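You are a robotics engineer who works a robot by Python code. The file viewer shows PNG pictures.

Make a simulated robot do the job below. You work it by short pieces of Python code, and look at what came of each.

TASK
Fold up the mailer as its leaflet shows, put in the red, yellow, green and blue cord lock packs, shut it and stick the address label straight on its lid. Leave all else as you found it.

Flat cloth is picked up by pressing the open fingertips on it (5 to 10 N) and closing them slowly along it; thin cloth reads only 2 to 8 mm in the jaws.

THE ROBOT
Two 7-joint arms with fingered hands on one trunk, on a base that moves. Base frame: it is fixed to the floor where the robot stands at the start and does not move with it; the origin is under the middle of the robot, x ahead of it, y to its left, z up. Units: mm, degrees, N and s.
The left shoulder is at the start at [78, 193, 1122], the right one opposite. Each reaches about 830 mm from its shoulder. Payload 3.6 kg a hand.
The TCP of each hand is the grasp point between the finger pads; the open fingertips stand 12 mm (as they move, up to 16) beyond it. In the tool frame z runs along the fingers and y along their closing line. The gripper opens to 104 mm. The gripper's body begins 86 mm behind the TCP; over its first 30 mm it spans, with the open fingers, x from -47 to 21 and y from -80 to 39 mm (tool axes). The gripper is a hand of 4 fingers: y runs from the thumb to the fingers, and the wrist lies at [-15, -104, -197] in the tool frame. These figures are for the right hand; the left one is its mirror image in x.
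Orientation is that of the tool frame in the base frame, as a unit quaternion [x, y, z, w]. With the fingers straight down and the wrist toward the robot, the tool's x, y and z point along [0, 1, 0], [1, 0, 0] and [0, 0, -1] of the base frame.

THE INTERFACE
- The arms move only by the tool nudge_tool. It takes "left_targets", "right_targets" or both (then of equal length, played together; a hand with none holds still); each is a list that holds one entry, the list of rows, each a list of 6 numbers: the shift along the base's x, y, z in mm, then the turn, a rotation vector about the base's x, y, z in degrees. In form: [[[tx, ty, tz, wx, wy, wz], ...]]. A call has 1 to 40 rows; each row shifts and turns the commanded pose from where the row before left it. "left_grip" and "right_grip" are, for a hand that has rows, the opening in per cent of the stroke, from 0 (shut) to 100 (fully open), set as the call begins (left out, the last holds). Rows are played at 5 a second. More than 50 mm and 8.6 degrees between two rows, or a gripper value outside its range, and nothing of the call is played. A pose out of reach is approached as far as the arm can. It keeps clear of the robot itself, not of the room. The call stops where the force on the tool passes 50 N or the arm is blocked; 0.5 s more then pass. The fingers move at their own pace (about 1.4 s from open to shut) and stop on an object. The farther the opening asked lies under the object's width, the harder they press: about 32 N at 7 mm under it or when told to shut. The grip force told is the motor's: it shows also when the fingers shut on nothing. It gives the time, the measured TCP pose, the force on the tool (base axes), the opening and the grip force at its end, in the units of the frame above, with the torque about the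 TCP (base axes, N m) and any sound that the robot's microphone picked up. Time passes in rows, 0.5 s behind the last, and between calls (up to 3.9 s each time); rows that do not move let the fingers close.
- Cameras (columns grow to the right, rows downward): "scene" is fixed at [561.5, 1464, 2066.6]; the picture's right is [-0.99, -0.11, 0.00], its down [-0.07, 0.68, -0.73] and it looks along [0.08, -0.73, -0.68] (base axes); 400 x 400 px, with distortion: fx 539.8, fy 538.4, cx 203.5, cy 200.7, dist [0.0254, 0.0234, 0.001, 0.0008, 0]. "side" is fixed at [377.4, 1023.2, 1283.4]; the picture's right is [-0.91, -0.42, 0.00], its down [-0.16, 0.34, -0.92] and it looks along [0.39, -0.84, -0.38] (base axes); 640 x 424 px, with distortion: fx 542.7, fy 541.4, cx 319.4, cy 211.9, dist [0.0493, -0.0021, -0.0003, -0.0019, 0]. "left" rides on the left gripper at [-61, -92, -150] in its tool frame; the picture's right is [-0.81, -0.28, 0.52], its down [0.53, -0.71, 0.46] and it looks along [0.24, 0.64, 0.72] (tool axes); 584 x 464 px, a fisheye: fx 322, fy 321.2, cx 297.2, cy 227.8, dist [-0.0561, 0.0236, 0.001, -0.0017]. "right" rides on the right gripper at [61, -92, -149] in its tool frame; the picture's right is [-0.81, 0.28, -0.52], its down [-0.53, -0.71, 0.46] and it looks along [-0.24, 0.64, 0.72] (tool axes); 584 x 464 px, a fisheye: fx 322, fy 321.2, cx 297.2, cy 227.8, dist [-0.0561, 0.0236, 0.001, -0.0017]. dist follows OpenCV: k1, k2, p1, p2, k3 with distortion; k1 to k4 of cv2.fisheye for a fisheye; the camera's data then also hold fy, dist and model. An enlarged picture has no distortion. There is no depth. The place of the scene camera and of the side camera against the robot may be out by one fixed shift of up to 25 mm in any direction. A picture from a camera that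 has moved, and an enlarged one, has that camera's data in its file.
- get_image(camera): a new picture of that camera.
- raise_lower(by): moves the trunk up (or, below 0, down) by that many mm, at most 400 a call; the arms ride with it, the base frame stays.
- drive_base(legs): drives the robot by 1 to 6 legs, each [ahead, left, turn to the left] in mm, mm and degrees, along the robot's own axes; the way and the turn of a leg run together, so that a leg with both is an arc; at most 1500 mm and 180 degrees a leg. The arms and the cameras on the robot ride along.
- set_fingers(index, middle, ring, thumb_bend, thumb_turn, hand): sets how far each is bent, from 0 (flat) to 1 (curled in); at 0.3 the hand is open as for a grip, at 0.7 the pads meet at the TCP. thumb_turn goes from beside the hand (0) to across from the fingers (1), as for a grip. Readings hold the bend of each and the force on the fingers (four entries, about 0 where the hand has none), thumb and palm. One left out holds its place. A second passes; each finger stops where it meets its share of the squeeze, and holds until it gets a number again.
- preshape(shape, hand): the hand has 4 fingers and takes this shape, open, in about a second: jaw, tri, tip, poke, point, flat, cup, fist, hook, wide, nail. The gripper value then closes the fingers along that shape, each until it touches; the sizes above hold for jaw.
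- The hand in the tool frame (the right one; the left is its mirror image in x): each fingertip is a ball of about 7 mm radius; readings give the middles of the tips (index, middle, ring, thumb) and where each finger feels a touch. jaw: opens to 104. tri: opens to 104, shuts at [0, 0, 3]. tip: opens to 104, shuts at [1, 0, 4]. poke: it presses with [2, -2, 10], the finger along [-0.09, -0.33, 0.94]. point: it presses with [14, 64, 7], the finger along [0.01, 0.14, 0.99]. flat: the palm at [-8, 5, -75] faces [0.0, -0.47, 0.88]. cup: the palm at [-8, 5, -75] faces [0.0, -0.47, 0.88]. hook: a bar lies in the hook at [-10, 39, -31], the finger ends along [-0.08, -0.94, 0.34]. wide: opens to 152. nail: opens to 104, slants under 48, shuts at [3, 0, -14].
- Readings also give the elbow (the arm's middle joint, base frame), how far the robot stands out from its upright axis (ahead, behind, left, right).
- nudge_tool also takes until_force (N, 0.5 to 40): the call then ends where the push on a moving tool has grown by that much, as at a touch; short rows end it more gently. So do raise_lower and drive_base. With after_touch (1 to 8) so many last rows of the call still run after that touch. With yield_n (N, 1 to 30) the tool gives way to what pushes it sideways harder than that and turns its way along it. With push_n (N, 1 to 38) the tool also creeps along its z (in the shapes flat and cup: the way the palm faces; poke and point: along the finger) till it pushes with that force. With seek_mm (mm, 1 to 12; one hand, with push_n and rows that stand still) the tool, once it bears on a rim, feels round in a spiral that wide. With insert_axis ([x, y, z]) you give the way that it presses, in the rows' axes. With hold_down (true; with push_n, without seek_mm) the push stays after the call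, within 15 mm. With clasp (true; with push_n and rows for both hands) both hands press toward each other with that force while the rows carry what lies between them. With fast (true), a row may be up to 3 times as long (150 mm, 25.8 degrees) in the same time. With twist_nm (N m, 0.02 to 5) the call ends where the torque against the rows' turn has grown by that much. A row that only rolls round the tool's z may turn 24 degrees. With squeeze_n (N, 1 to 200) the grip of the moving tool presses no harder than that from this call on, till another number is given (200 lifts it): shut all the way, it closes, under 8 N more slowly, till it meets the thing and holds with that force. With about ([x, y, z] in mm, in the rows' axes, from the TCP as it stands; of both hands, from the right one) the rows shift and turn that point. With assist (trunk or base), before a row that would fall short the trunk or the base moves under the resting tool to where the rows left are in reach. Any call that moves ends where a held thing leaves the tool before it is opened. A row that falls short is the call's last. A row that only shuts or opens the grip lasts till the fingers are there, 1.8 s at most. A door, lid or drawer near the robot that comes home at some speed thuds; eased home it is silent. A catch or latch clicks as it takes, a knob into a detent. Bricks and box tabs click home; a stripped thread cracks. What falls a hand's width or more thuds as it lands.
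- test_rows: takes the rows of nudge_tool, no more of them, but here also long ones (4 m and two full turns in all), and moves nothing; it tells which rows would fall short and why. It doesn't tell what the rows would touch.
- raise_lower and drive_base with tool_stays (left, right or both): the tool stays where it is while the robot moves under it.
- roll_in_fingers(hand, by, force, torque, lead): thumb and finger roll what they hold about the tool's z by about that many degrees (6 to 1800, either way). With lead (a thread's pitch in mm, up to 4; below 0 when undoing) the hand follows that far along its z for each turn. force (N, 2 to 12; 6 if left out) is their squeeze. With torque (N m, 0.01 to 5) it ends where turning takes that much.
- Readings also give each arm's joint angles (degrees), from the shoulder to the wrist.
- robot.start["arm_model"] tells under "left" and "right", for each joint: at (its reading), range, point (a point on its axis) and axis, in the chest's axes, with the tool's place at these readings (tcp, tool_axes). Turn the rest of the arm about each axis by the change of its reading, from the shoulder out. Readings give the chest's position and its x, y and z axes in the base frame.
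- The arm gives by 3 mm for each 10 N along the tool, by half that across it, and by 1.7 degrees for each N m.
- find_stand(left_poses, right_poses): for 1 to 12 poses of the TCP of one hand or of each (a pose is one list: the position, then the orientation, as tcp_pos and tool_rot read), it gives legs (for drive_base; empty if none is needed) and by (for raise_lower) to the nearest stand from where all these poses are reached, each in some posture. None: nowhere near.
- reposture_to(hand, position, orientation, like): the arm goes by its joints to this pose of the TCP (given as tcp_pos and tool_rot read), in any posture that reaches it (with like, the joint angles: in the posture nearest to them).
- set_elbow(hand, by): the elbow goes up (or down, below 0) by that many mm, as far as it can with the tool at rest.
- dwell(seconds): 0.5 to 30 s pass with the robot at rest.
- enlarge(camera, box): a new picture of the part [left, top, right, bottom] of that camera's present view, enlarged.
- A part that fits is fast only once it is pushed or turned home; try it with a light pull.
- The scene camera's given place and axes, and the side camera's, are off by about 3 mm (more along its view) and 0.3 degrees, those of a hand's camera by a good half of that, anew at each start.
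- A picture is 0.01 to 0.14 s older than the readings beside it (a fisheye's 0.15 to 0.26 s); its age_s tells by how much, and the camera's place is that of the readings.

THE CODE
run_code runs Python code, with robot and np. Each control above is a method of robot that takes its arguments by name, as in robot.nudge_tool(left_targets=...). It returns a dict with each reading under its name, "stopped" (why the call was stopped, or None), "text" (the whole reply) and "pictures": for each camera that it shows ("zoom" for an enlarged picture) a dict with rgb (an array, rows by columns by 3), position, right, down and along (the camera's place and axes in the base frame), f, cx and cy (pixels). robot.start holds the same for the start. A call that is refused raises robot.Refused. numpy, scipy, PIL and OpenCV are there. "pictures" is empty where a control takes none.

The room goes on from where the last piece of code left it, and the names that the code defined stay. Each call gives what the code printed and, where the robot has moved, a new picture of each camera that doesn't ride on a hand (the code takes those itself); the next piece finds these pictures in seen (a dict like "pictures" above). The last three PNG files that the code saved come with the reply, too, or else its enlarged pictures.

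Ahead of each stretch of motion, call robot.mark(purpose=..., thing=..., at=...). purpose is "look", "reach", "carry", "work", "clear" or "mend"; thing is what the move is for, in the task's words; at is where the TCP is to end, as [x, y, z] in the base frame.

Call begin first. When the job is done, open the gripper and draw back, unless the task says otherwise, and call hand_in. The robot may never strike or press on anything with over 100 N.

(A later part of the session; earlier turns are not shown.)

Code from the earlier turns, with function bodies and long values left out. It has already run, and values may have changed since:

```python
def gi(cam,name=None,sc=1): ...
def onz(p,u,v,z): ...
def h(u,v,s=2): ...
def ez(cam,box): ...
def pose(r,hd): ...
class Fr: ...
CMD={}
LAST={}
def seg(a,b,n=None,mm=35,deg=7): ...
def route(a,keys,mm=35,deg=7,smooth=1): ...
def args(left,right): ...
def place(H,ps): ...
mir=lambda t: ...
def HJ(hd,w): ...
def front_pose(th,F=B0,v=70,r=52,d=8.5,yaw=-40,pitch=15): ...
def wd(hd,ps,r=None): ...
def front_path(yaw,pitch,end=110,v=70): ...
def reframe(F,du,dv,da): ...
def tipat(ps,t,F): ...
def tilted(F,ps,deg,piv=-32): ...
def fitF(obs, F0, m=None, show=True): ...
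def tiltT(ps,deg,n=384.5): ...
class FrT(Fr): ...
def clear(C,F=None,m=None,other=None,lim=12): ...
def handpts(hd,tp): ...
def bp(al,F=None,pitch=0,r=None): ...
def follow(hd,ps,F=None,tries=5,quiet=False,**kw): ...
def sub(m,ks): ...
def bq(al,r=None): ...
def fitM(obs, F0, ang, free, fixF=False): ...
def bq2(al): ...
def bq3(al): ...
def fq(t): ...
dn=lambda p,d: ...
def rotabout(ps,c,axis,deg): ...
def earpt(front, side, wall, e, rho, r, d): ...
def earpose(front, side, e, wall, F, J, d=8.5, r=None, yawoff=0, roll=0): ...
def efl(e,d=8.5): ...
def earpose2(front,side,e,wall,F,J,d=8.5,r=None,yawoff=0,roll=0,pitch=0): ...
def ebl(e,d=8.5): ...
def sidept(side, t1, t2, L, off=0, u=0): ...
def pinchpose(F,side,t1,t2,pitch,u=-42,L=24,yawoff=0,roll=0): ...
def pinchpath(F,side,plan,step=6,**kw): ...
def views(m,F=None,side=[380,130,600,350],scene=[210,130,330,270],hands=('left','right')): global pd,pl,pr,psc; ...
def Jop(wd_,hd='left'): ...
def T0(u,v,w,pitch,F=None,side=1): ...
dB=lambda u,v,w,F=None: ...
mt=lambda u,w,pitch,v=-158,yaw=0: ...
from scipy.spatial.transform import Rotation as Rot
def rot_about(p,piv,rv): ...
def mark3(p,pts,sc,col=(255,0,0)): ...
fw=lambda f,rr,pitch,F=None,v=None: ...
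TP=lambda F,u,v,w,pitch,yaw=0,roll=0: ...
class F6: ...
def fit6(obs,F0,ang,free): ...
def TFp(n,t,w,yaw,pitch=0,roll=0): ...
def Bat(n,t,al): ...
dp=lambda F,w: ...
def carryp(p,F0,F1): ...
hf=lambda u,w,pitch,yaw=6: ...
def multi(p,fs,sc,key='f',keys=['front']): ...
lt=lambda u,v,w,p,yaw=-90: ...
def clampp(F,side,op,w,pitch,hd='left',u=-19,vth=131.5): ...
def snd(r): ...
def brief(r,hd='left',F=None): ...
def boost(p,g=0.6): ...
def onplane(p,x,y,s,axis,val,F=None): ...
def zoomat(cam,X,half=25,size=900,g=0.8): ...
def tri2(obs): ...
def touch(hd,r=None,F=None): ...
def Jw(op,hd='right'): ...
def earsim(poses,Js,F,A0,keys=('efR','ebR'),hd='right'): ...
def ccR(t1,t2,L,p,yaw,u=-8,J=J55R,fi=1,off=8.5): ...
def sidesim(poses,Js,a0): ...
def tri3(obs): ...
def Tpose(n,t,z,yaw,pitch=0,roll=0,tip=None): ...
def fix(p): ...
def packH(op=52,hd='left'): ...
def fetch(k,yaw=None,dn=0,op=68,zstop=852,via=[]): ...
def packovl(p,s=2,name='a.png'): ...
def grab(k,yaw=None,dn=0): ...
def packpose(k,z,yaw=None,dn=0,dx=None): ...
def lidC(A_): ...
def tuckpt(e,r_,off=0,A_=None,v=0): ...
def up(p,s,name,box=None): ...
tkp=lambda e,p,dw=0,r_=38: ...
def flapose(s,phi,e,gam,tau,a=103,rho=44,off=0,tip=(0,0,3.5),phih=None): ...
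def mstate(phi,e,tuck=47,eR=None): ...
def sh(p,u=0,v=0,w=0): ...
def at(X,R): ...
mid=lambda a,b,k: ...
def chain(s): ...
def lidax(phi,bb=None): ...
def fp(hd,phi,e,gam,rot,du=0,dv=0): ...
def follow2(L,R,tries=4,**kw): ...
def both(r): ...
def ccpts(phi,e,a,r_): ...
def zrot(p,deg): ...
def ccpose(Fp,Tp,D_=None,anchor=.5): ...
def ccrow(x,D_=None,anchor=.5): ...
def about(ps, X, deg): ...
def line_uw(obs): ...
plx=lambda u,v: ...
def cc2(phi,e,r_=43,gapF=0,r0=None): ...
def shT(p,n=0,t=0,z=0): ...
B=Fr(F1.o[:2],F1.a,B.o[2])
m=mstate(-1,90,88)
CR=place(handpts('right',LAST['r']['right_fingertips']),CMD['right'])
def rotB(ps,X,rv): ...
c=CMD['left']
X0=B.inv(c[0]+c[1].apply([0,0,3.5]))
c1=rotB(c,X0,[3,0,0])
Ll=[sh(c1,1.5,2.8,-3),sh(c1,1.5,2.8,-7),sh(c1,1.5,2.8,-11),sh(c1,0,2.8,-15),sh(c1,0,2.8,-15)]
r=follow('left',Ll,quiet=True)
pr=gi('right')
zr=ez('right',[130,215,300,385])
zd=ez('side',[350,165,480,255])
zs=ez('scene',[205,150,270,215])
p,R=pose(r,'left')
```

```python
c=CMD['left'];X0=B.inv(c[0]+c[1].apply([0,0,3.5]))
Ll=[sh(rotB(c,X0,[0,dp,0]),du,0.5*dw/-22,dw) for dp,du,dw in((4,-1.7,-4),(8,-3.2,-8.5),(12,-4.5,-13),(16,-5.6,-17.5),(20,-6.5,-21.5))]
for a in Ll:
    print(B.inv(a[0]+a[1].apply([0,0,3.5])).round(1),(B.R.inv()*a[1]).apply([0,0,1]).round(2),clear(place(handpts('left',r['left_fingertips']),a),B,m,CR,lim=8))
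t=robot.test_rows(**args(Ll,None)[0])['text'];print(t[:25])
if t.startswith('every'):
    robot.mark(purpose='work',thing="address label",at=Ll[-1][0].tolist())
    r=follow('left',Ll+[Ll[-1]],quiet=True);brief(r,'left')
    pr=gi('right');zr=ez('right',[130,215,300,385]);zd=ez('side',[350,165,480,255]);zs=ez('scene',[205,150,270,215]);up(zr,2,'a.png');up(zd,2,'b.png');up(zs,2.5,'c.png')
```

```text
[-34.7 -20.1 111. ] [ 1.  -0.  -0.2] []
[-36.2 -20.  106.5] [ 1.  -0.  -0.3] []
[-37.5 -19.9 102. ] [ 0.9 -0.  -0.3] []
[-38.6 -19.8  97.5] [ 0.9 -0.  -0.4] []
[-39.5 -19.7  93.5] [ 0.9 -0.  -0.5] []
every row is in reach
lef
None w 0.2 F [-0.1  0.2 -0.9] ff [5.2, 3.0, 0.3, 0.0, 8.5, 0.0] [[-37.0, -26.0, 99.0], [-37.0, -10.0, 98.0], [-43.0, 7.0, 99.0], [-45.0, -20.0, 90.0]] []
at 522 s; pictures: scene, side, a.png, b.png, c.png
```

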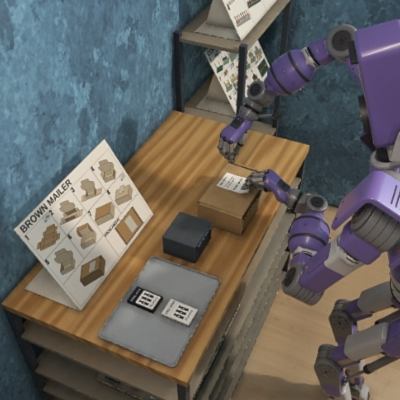

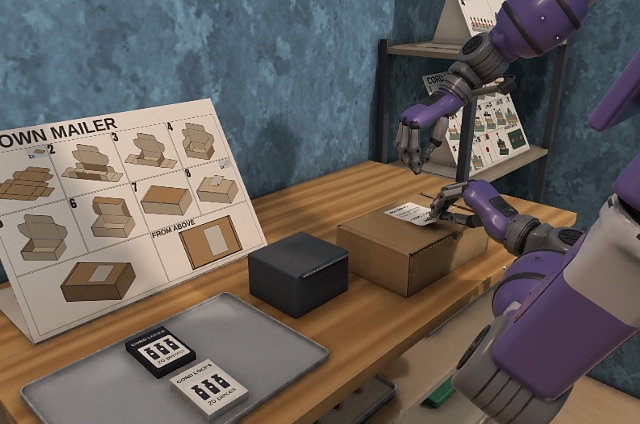

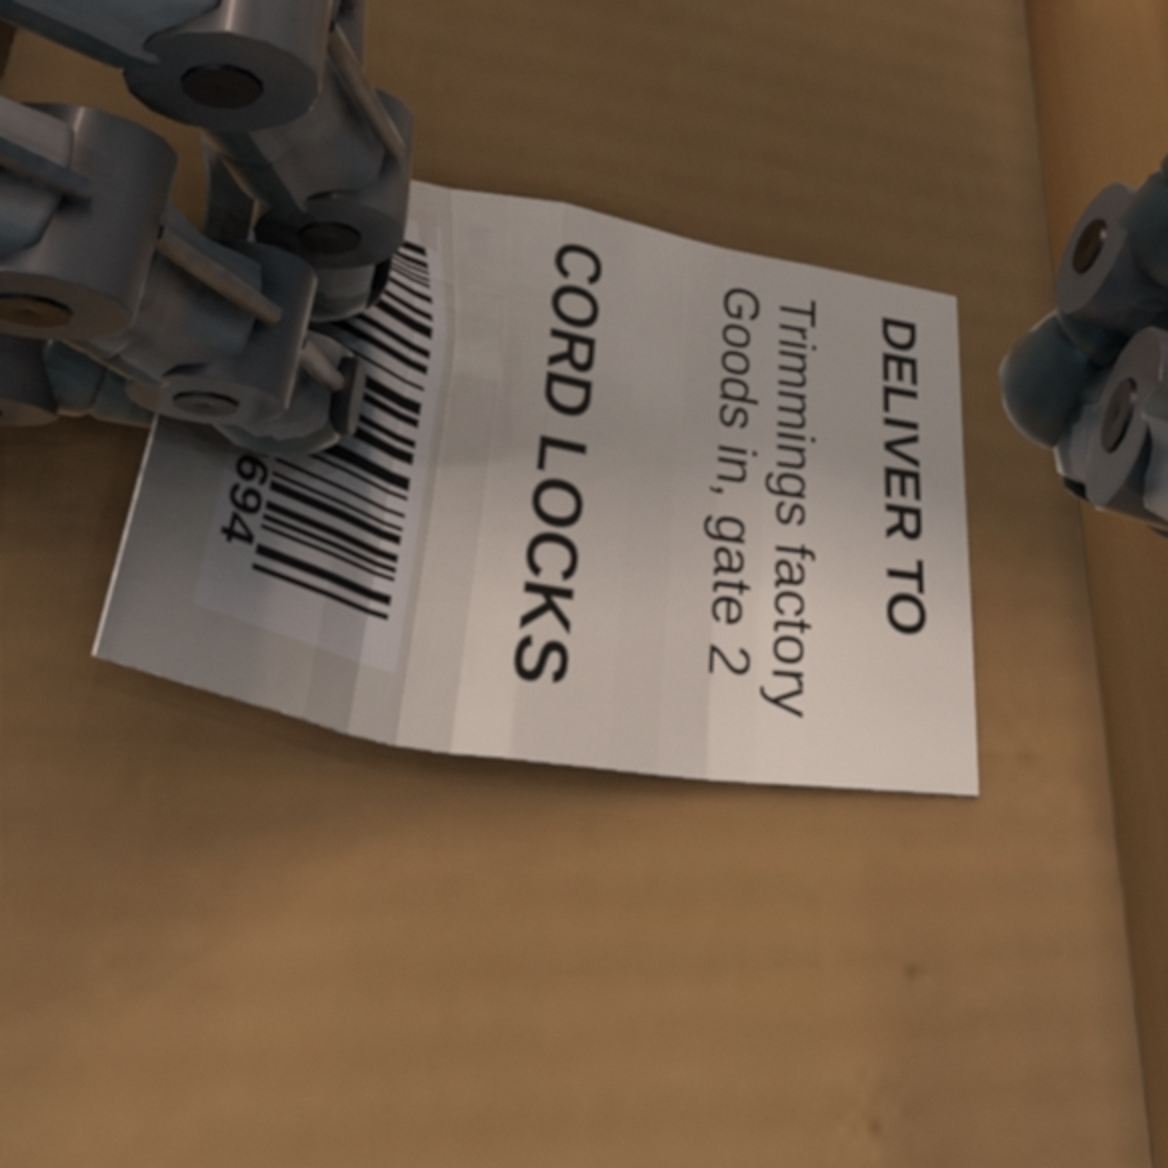

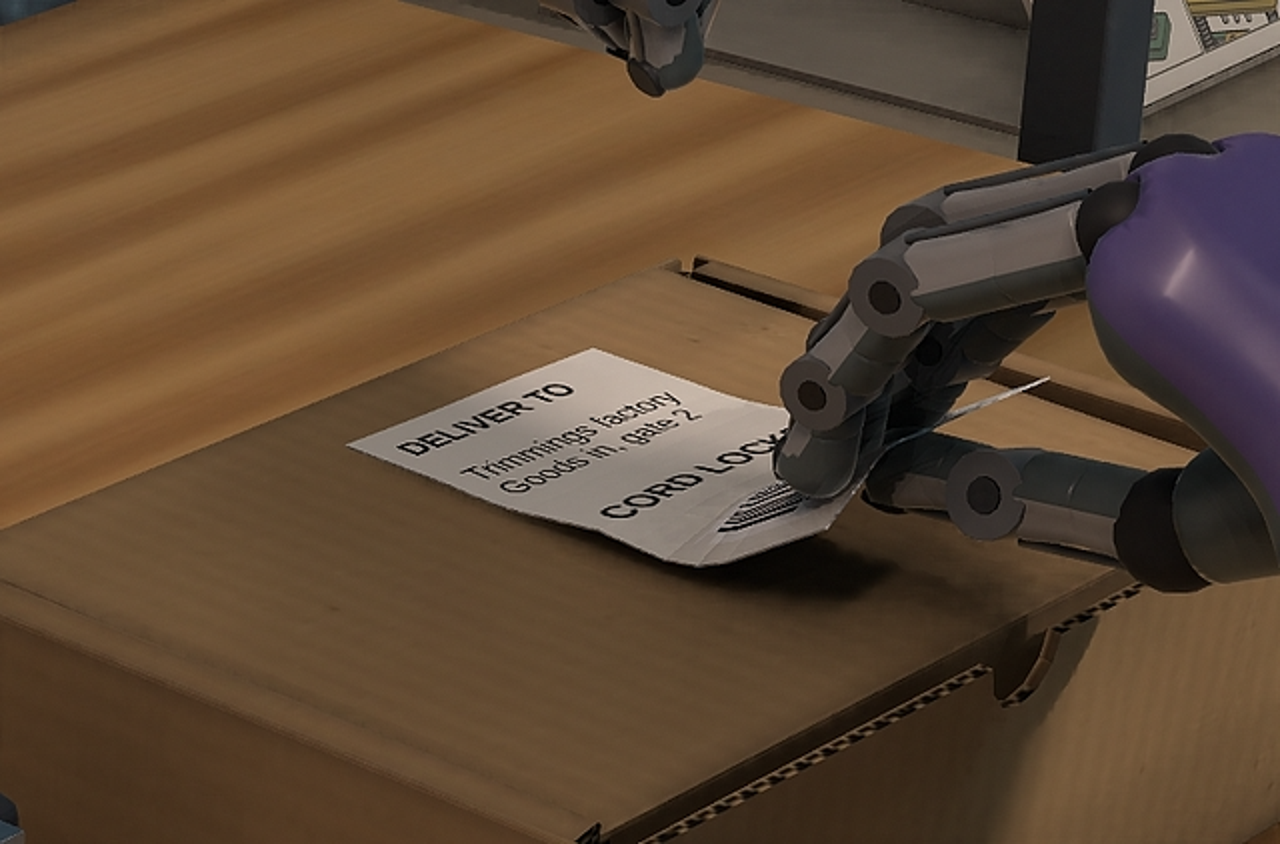

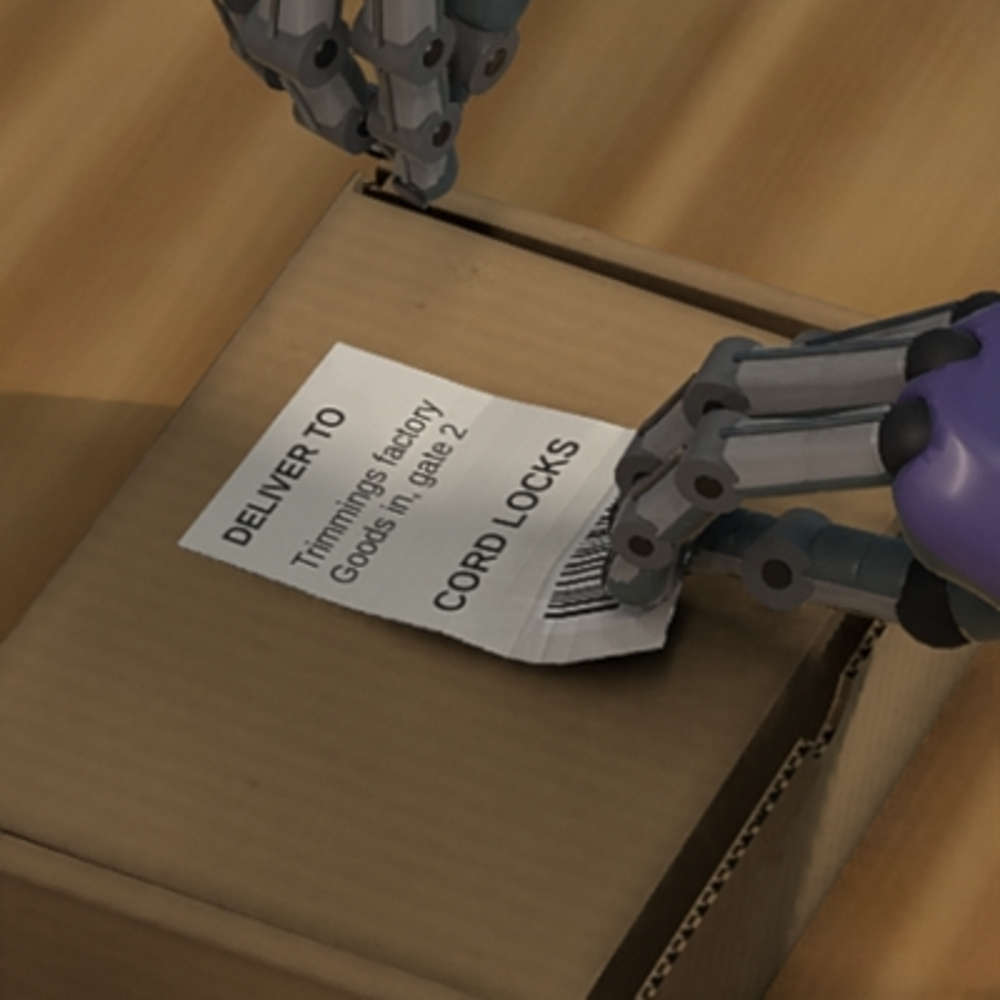

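```python
P_={nm:B.inv(onz(zr,*h(u,v,2),B.o[2]+75.5)) for nm,(u,v) in dict(farL=(957,296),farR=(979,796),midR=(400,745),midL=(450,188),e1=(1025,10),e2=(1088,560),e3=(1152,1150)).items()}
for k_,v_ in P_.items():print(k_,v_.round(1))
ang=lambda a,b:np.degrees(np.arctan2(*(a-b)[[1,0]]))
print('far edge',ang(P_['farL'],P_['farR'])-90,'lid back',ang(P_['e1'],P_['e3'])-90,'R edge',ang(P_['farR'],P_['midR']),'L edge',ang(P_['farL'],P_['midL']))
for nm,o_ in {'farL':((zd,346,446,2),(zs,178,546,2.5),(zr,957,296,2)),'farR':((zr,979,796,2),(zs,338,342,2.5),(zd,594,348,2)),'nearL':((zd,830,528,2),(zs,663,649,2.5)),'nearR':((zr,92,655,2),(zd,1050,378,2)),'humpL':((zd,598,529,2),(zs,444,631,2.5),(zr,567,203,2)),'lowL':((zd,698,567,2),(zs,540,664,2.5))}.items():
    print(nm,tri2(o_).round(1))
```

```text
farL [59.  15.6 75.5]
farR [ 56.7 -60.4  75.5]
midR [-17.3 -56.3  75.5]
midL [-18.9  17.8  75.5]
e1 [77.8 79.  75.5]
e2 [ 78.2 -25.9  75.5]
e3 [  77.9 -102.6   75.5]
far edge -1.7293809447822923 lid back 0.03584716684532907 R edge -3.1323293666016316 L edge -1.5845605514511998
farL [59.3 16.  75.5]
farR [ 56.8 -60.4  76.1]
nearL [-54.   19.4  94.3]
nearR [-51.1 -56.6 101.4]
humpL [-3.5 17.8 77.7]
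lowL [-26.1  18.2  77.6]
at 522 s; pictures: none, as the robot has not moved
```

```python
c=CMD['left'];Ll=[rotB(c,[58,-22,76],[0,0,k]) for k in(.6,1.2,1.8,1.8)]
TR=np.array(LAST['r']['right_fingertips']);print(TR)
pk=B.pose([42,-36,104],80,6,0,tip=(TR[0]+TR[1])/2)
Rr=seg(CMD['right'],pk,3)+[pk]
CL=place(handpts('left',r['left_fingertips']),Ll[-1]);print(clear(place(handpts('right',TR),sh(pk,-4,15,-22)),B,m,CL,lim=5),B.inv(pk[0]+pk[1].apply(TR)).round(0))
print(robot.test_rows(**args(Ll,Rr)[0])['text'][:25])
r=follow2(Ll,Rr);both(r)
pr=gi('right');zd=ez('side',[350,165,480,255]);zs=ez('scene',[205,150,270,215]);up(pr,2,'a.png');up(zd,2,'b.png');up(zs,2.5,'c.png')
```

```text
[[  7.1   2.9   3.7]
 [ -8.9   0.9   2.3]
 [-26.8   3.1   0.1]
 [ -0.4   0.7   0. ]]
['lid:indexD 0'] [[ 34. -34. 103.]
 [ 50. -38. 105.]
 [ 68. -40. 107.]
 [ 41. -37. 107.]]
every row is in reach
lef
None w 0.2 F [ 0.5  0.8 -0.5] ff [5.3, 2.9, 0.3, 0.0, 8.4, 0.0] [[-40.0, -30.0, 97.0], [-39.0, -15.0, 96.0], [-44.0, 2.0, 96.0], [-47.0, -25.0, 87.0]] []
   T [ 0. -0. -0.] err [3.  2.1 2. ] [[-42.9, -31.0, 92.8], [-42.5, -14.5, 91.7], None, [-42.6, -25.3, 90.9]]
None w 0.0 F [ 0.4  1.2 -0.3] ff [0.0, 0.0, 0.1, 0.0, 0.1, 0.0] [[34.0, -32.0, 102.0], [50.0, -37.0, 103.0], [68.0, -38.0, 105.0], [41.0, -36.0, 105.0]] []
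   T [0. 0. 0.] err [ 0.2 -1.5  1.6] None
at 523 s; pictures: scene, side, a.png, b.png, c.png
```

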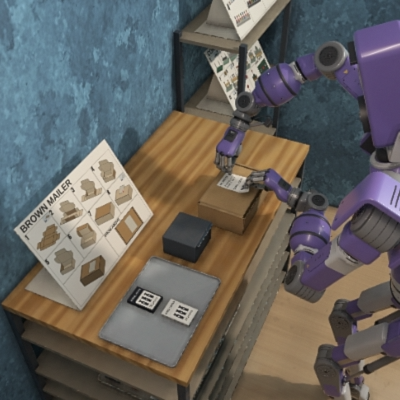

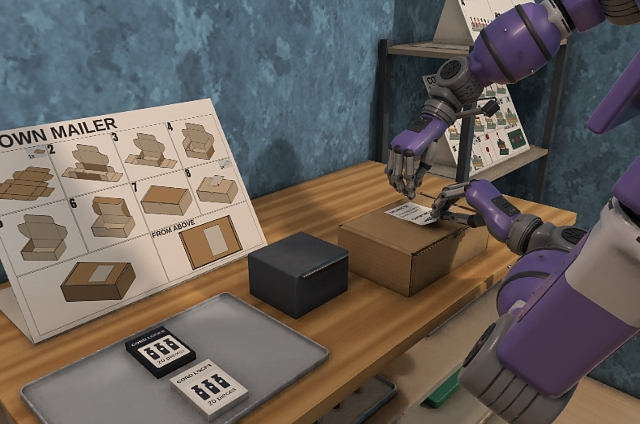

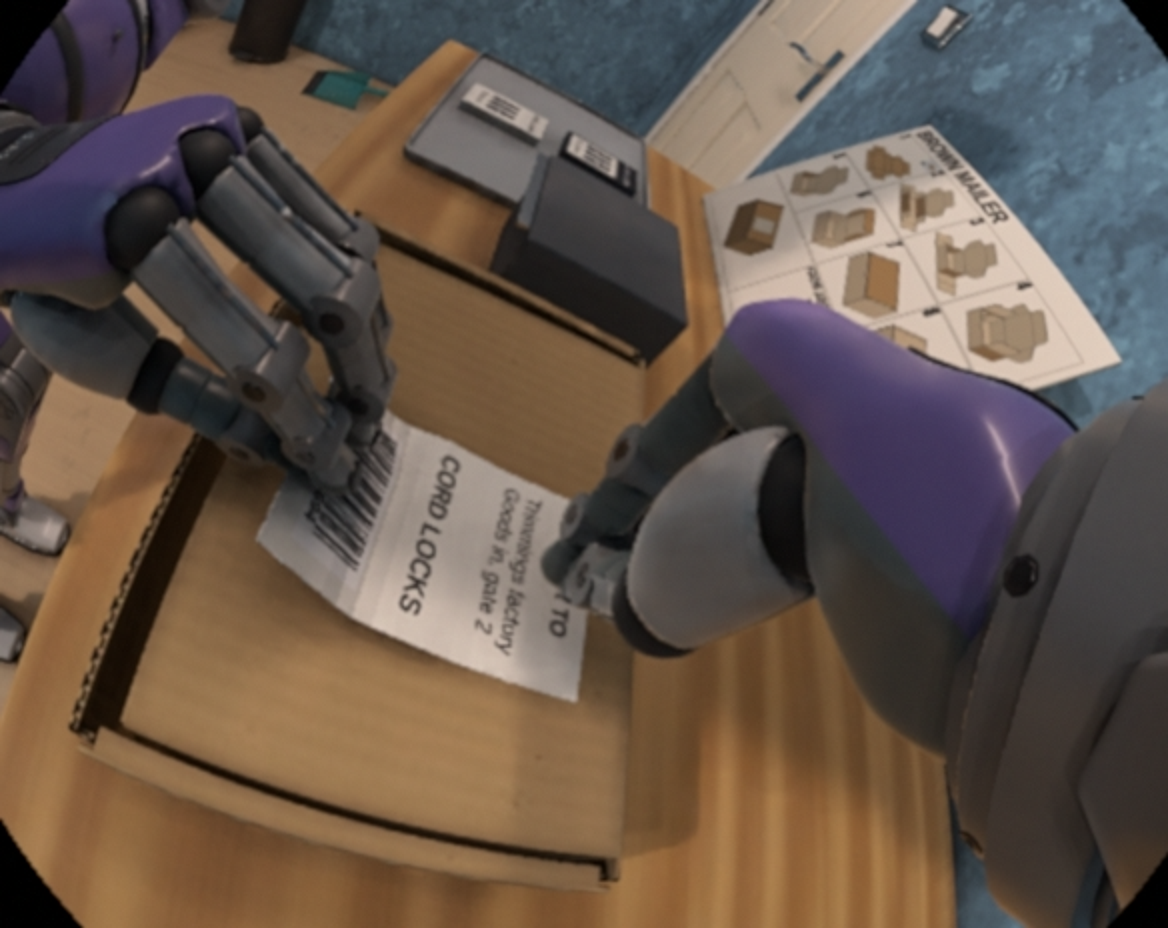

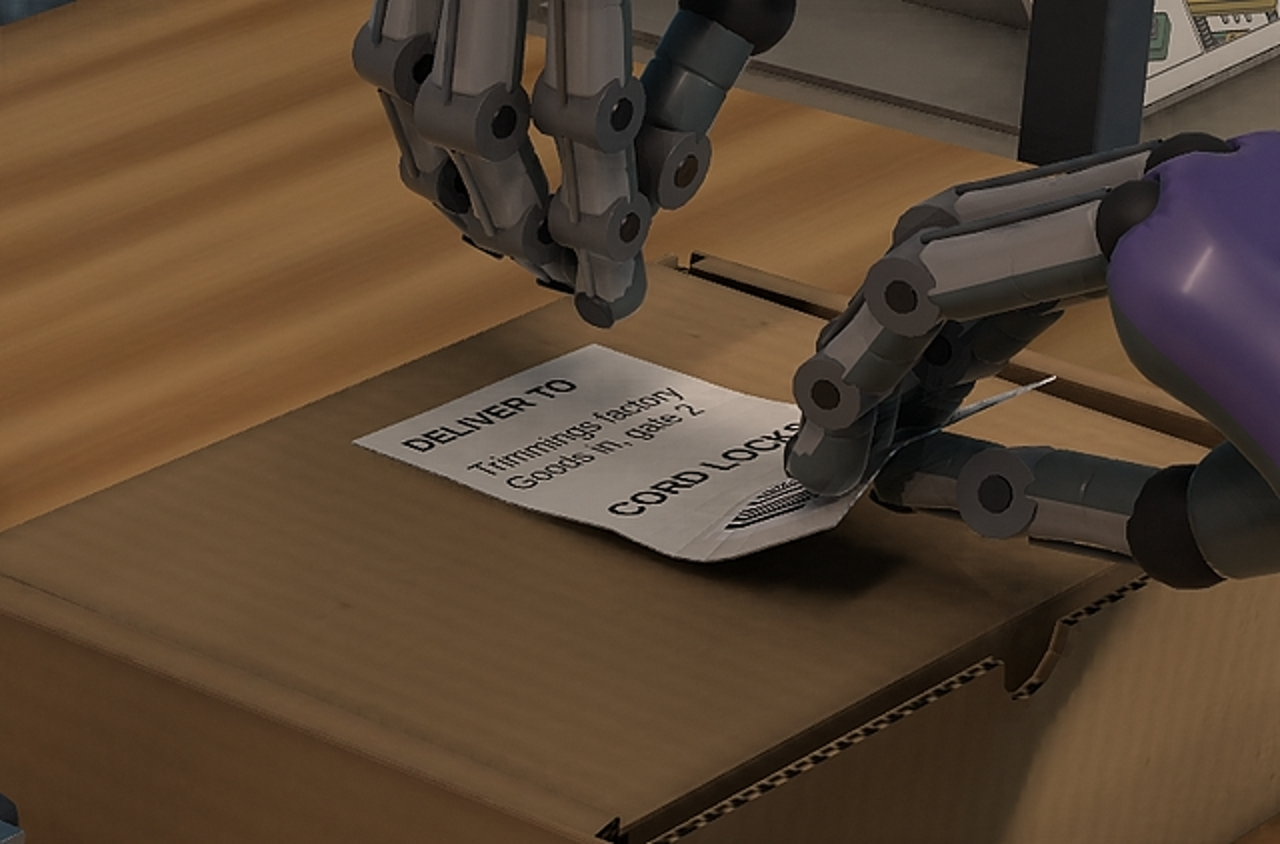

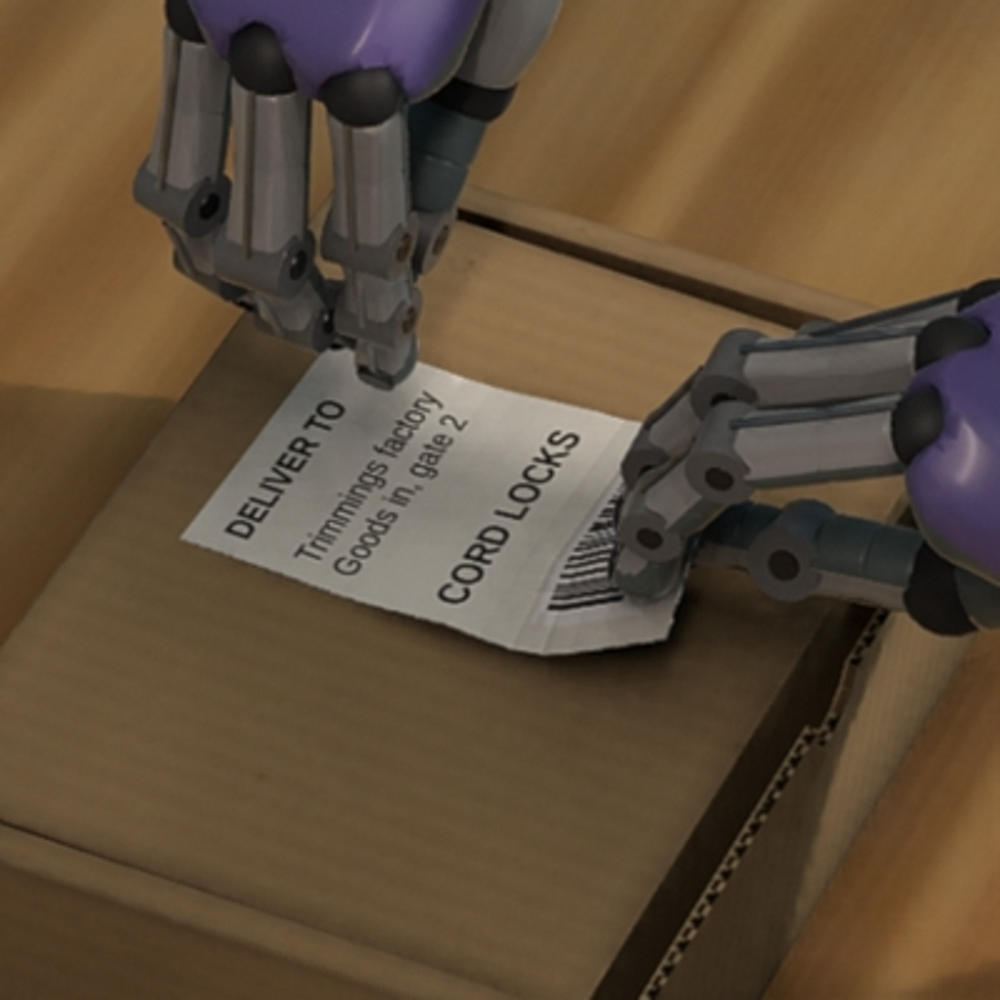

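```python
C_={nm:B.inv(onz(pr,*h(u,v,2),B.o[2]+w)) for nm,(u,v,w) in dict(FR=(120,727,72.5),BR=(617,862,75.5),BL=(643,365,75.5),lfarR=(577,701,75.5)).items()}
for k_,v_ in C_.items():print(k_,v_.round(1))
fl=tri2(((zd,352,441,2),(zs,180,540,2.5)));fr=tri2(((pr,577,701,2),(zd,594,345,2)));print(fl.round(1),fr.round(1),ang(fl,fr)-90,ang(C_['BL'],C_['BR'])-90,ang(C_['BR'],C_['FR']))
TW=np.array([[6,17,3.8],[-11,17,4.1],[-27,18,0.1],[0,-18,3.]])
def wp(u,v,w): return B.pose([u,v,w],0,-20,RL_,tip=TW[1])
for RL_ in(-4,4):print(RL_,B.inv(wp(50,-7,82)[0]+wp(50,-7,82)[1].apply(TW)).round(1).tolist())
```

```text
FR [ -68.  -114.5   72.5]
BR [  78.3 -112.2   75.5]
BL [ 74.2 108.7  75.5]
lfarR [ 58.1 -61.1  75.5]
[58.6 15.8 77.1] [ 57.8 -61.4  76.4] -0.6487944903817464 1.0790792934287765 0.8717167031030904
-4 [[49.7, 10.0, 81.2], [50.0, -7.0, 82.0], [52.7, -22.7, 86.5], [17.2, 4.0, 94.3]]
4 [[50.5, 9.9, 83.4], [50.0, -7.0, 82.0], [51.9, -23.2, 84.4], [17.7, 3.9, 95.7]]
at 523 s; pictures: none, as the robot has not moved
```

```python
o_=B.P([[0,-2,0]])[0];B=Fr(o_[:2],B.a+1.0,B.o[2]);RL_=5
c=CMD['right'];a0=wp(51,-5,94)
Rr=route(c,[at([46,-18,108],mid(c,a0,.5)),a0],mm=25,deg=7.5)+[wp(51,-5,86)]
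CL=place(handpts('left',r['left_fingertips']),CMD['left'])
print([clear(place(handpts('right',TW),p),B,m,CL,lim=3) for p in Rr]);t=robot.test_rows(**args(None,Rr)[0])['text'];print(t[:25],len(Rr))
if t.startswith('every'):
    robot.mark(purpose='work',thing="address label",at=Rr[-1][0].tolist())
    r=follow('right',Rr+[wp(51,-5,82),wp(51,-5,79.5)],quiet=True,right_grip=13);both(r)
    zd=ez('side',[350,165,480,255]);zs=ez('scene',[205,150,270,215]);up(zd,2,'b.png');up(zs,2.5,'c.png')
```

```text
[[], [], [], [], [], [], [], [], [], [], [], [], []]
right hand would fall sho 13
at 523 s; pictures: scene, side
```

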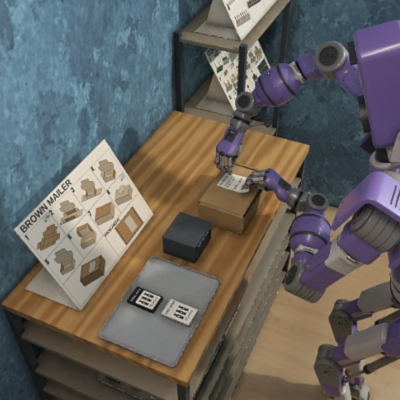

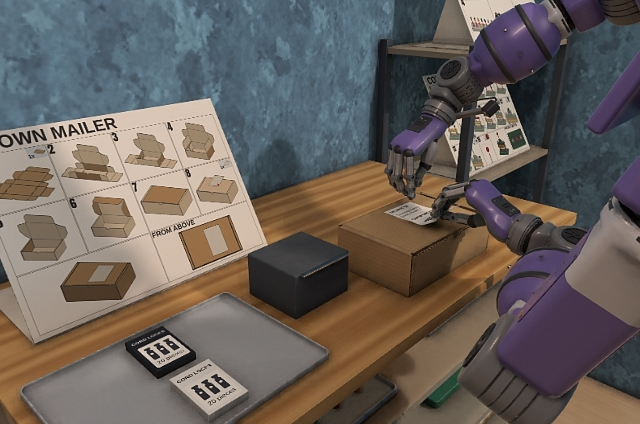

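```python
print(t[:700]);print(r['right_joint angles'])
def wp(u,v,w): return B.pose([u,v,w],YW_,PW_,RL_,tip=TW[1])
for YW_,PW_ in((0,-12),(15,-15),(25,-15),(25,-20)):
    a0=wp(51,-5,94);Rr=route(c,[at([46,-18,108],mid(c,a0,.5)),a0],mm=25,deg=7.5)+[wp(51,-5,80),wp(-52,-5,80),wp(51,-36,90),wp(-52,-36,80)]
    print(YW_,PW_,robot.test_rows(**args(None,Rr)[0])['text'][:200].split('\n')[0])
```

```text
right hand would fall short: row 7, 8, 9, 10, 11, 12 (row 7: joint 2, 7 at its end (1 is at the shoulder); short by 6.0 mm and 7.0 degrees; another posture of the arm reaches the last pose; with assist the robot looks for a place from which the rows are in reach)
right fingertips at the last pose, as now bent (base frame): [[631.0, 139.0, 914.0], [624.0, 124.0, 914.0], [620.0, 106.0, 915.0], [628.0, 132.0, 918.0]]
[-40.4, 147.0, 31.7, 80.7, -0.2, 39.3, 86.9]
0 -12 right hand would fall short: row 7, 8, 9, 10, 11, 12, 13, 14, 15, 16 (row 7: joint 2, 7 at its end (1 is at the shoulder); short by 6.0 mm and 7.0 degrees; another posture of the arm reaches the last 
15 -15 right hand would fall short: row 7, 8, 9, 10, 11, 12, 13, 14 (row 7: joint 2, 7 at its end (1 is at the shoulder); short by 8.0 mm and 8.0 degrees; another posture of the arm reaches the last pose; wi
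25 -15 right hand would fall short: row 6, 7, 8, 9, 10, 11, 12 (row 6: joint 2, 7 at its end (1 is at the shoulder); short by 5.0 mm and 6.0 degrees; another posture of the arm reaches the last pose; with as
25 -20 right hand would fall short: row 7, 8, 9, 10, 11, 12, 13, 14 (row 7: joint 2, 7 at its end (1 is at the shoulder); short by 4.0 mm and 4.0 degrees; another posture of the arm reaches the last pose; wi
at 523 s; pictures: scene, side
```

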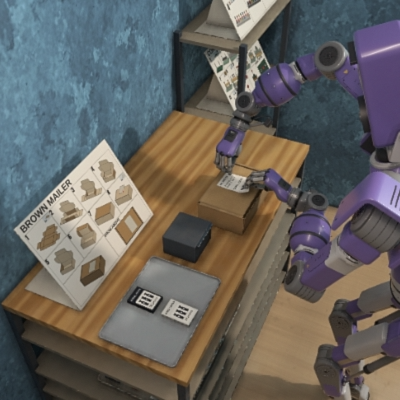

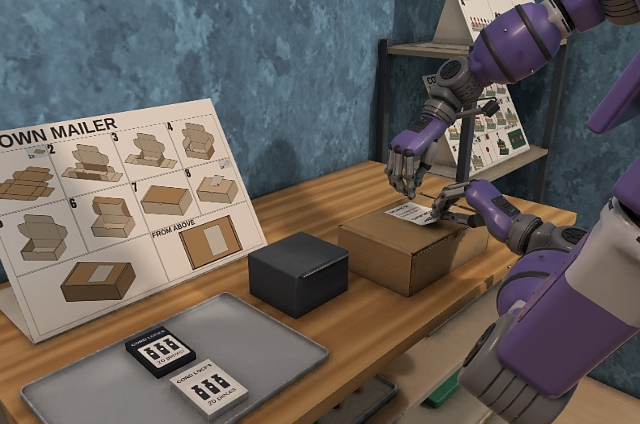

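```python
YW_,PW_,RL_=86,-10,5
TW=np.array([[6,22,3.8],[-11,22,4.1],[-27,23,0.1],[0,-23,3.]])
print(B.inv(wp(37,9,82)[0]+wp(37,9,82)[1].apply(TW)).round(1).tolist())
TLp=np.array(r['left_fingertips']);anc=B.pose([-38,88,81],0,55,0,tip=TLp[3])
print(B.inv(anc[0]+anc[1].apply(TLp)).round(0).tolist())
CLa=place(handpts('left',TLp),anc);print(clear(CLa,B,m,None,lim=8))
allr=[]
for u in(37,2,-33):
    for v in(10,-52):
        p=wp(u,v,82);allr.append(p);print(u,v,[x for x in clear(place(handpts('right',TW),p),B,m,CLa if 1 else CL,lim=3) if 'lid' not in x],wd('right',[p]))
print(clear(place(handpts('right',TW),allr[0]),B,m,CL,lim=3))
print(robot.test_rows(**args(None,allr)[0])['text'][:200].split('\n')[0]);print(robot.test_rows(**args([sh(CMD['left'],-45,0,5),anc],None)[0])['text'][:200].split('\n')[0])
```

```text
[[20.2, 10.5, 83.8], [37.0, 9.0, 82.0], [53.3, 9.3, 84.4], [23.1, -34.1, 91.8]]
[[-30.0, 83.0, 90.0], [-30.0, 98.0, 88.0], [-35.0, 115.0, 88.0], [-38.0, 88.0, 81.0]]
['lid:thumbD 0', 'sL:ringD 7', 'iL:ringD 6']
37 10 [] [512]
37 -52 [] [514]
2 10 [] [477]
2 -52 [] [480]
-33 10 ['OTHER:middleP 29'] [443]
-33 -52 [] [445]
['lid:middleD 1']
every row is in reach
every row is in reach
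at 523 s; pictures: scene, side
```

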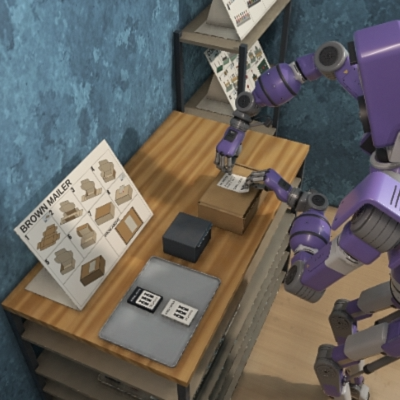

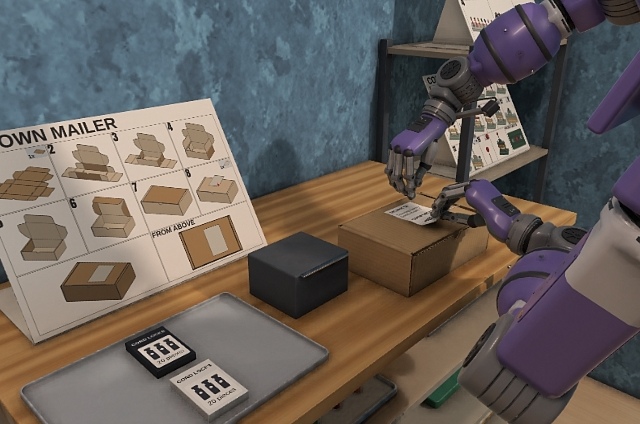

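```python
c=CMD['right'];Rr=seg(c,wp(37,9,91),4)+[wp(37,9,85),wp(37,9,80)]
robot.mark(purpose='work',thing="address label",at=Rr[-1][0].tolist())
r=follow('right',Rr,quiet=True,right_grip=19);both(r)
zd=ez('side',[350,165,480,255]);zs=ez('scene',[205,150,270,215]);up(zd,2,'b.png');up(zs,2.5,'c.png')
```

```text
None w 0.2 F [-0.2  0.9  1. ] ff [5.1, 3.1, 0.6, 0.0, 8.5, 0.0] [[-42.0, -28.0, 96.0], [-40.0, -12.0, 96.0], [-46.0, 5.0, 96.0], [-47.0, -21.0, 87.0]] []
   T [-0. -0. -0.] err [3.5 1.9 1.9] [[-43.9, -28.4, 91.5], [-43.3, -12.0, 91.5], [-48.9, 2.8, 91.2], [-43.6, -21.8, 92.5]]
None w 29.0 F [-0.1 -0.   2.8] ff [0.6, 2.3, 0.0, 0.1, 0.0, 0.0] [[18.0, 11.0, 82.0], [34.0, 10.0, 80.0], [51.0, 9.0, 82.0], [21.0, -31.0, 90.0]] []
   T [ 0.1 -0.   0. ] err [ 2.6 -1.6 -0.2] [[12.7, 10.5, 73.5], [37.6, 6.1, 73.5], None, None]
at 524 s; pictures: scene, side, b.png, c.png
```

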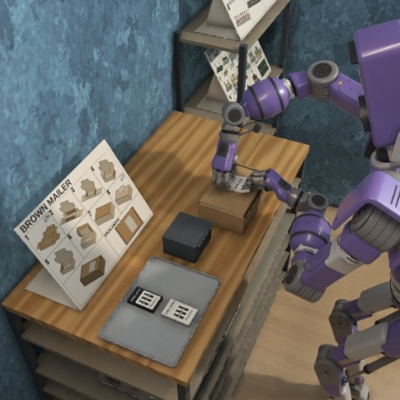

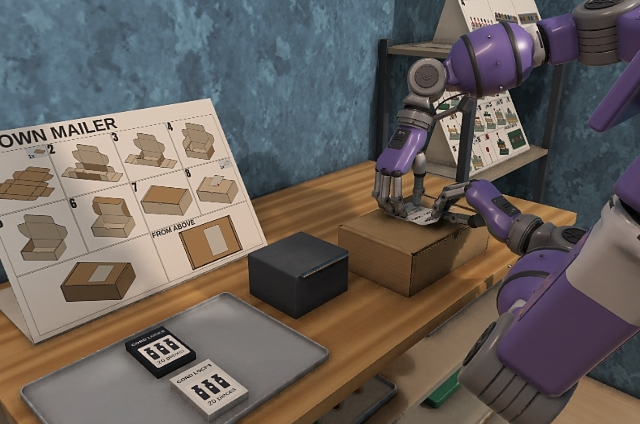

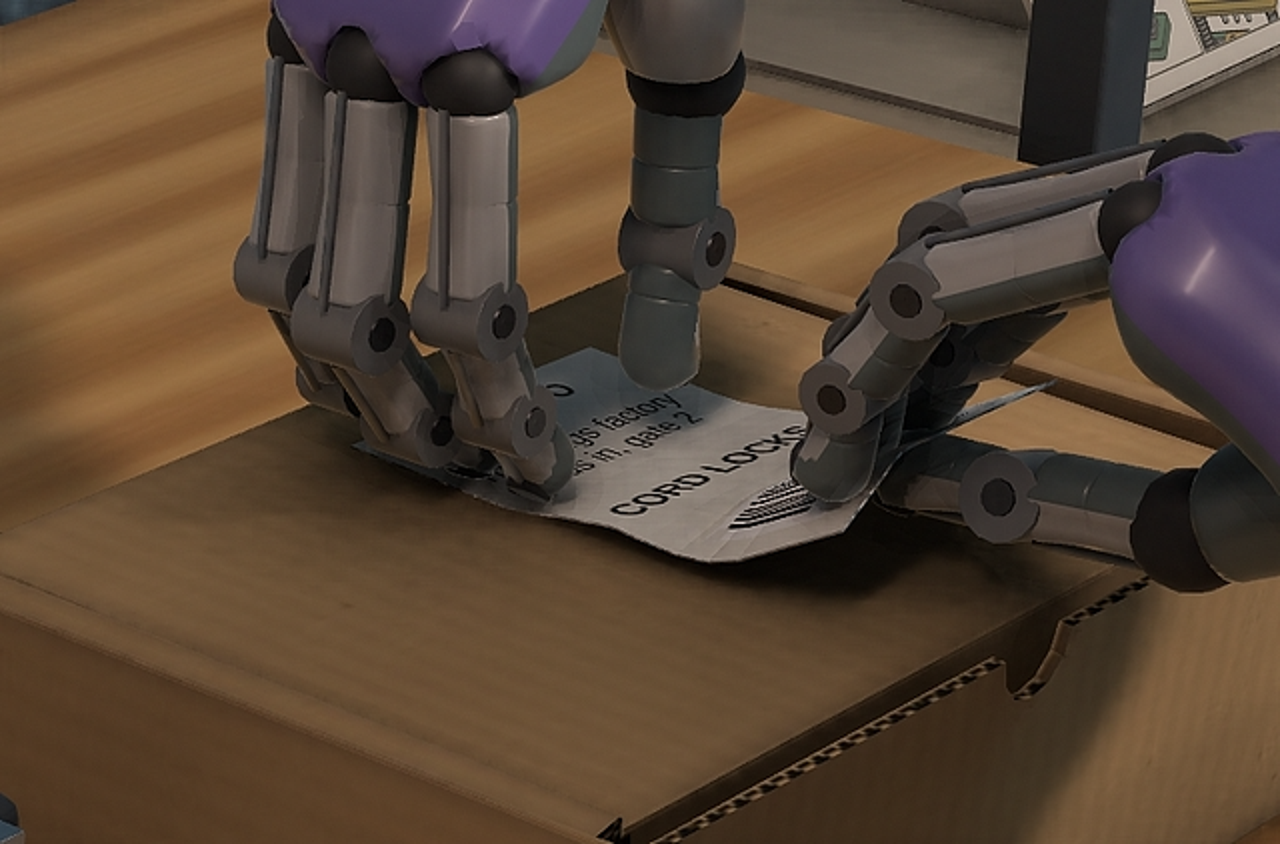

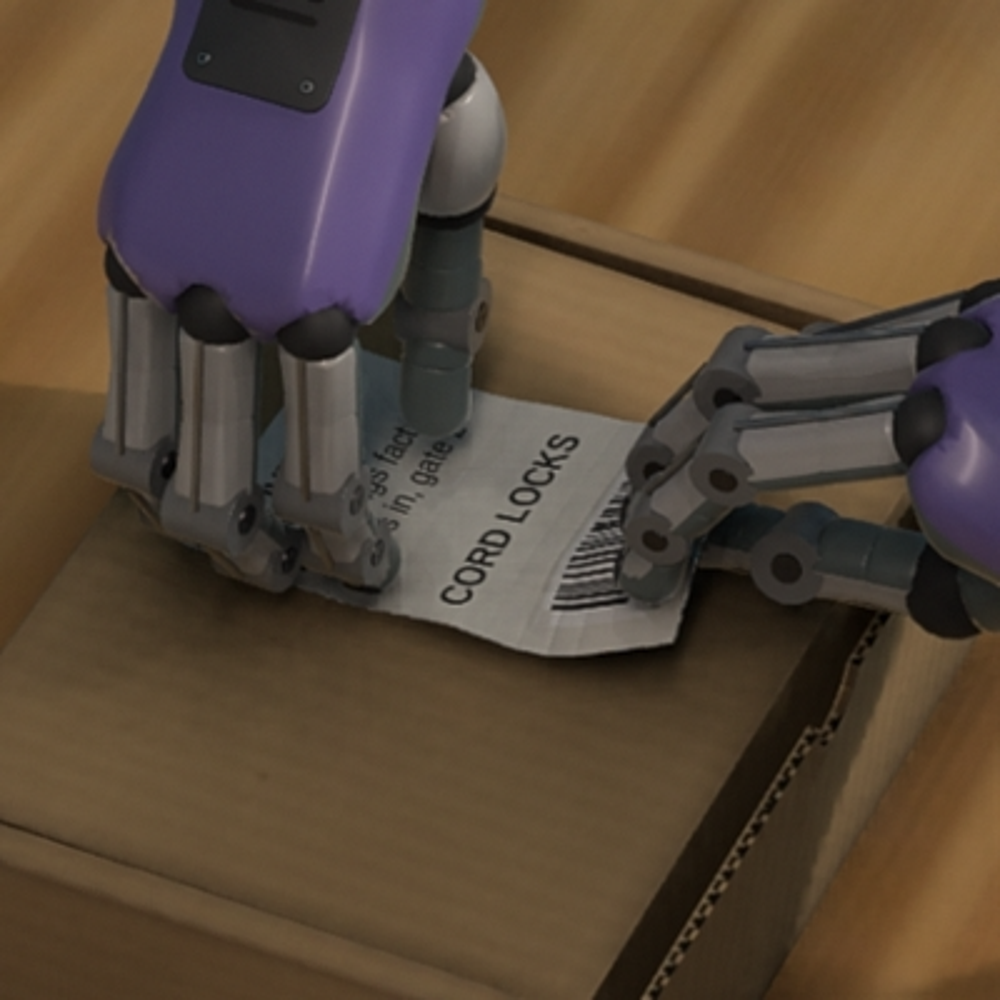

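```python
c=CMD['left'];Ll=[sh(c,-2,0,3),sh(c,-10,0,4),sh(c,-22,0,5),sh(c,-36,2,9)]
Rr=[wp(37,9,78)]*4
print(robot.test_rows(**args(Ll,Rr)[0])['text'][:25])
robot.mark(purpose='clear',thing="address label",at=Ll[-1][0].tolist())
r=follow2(Ll,Rr,left_grip=10);both(r)
pr=gi('right');zd=ez('side',[350,165,480,255]);zs=ez('scene',[205,150,270,215]);up(pr,2,'a.png');up(zd,2,'b.png');up(zs,2.5,'c.png')
```

```text
every row is in reach
lef
None w 11.6 F [ 0.2 -0.3  0.6] ff [0.0, 0.0, 0.0, 0.0, 1.0, 0.0] [[-73.0, -27.0, 111.0], [-73.0, -11.0, 111.0], [-77.0, 7.0, 112.0], [-85.0, -20.0, 93.0]] []
   T [-0.  0.  0.] err [ 2.   2.6 -0.1] [None, None, None, [-83.5, -20.5, 99.3]]
None w 29.3 F [-2.6 -1.4  6.1] ff [1.6, 5.2, 0.0, 0.1, 0.0, 0.1] [[18.0, 12.0, 80.0], [34.0, 9.0, 81.0], [51.0, 10.0, 82.0], [20.0, -31.0, 90.0]] []
   T [ 0.1 -0.   0. ] err [ 3.1 -1.6 -1.7] [[20.8, 11.5, 72.8], [36.6, 3.7, 73.4], None, None]
at 526 s; pictures: scene, side, a.png, b.png, c.png
```

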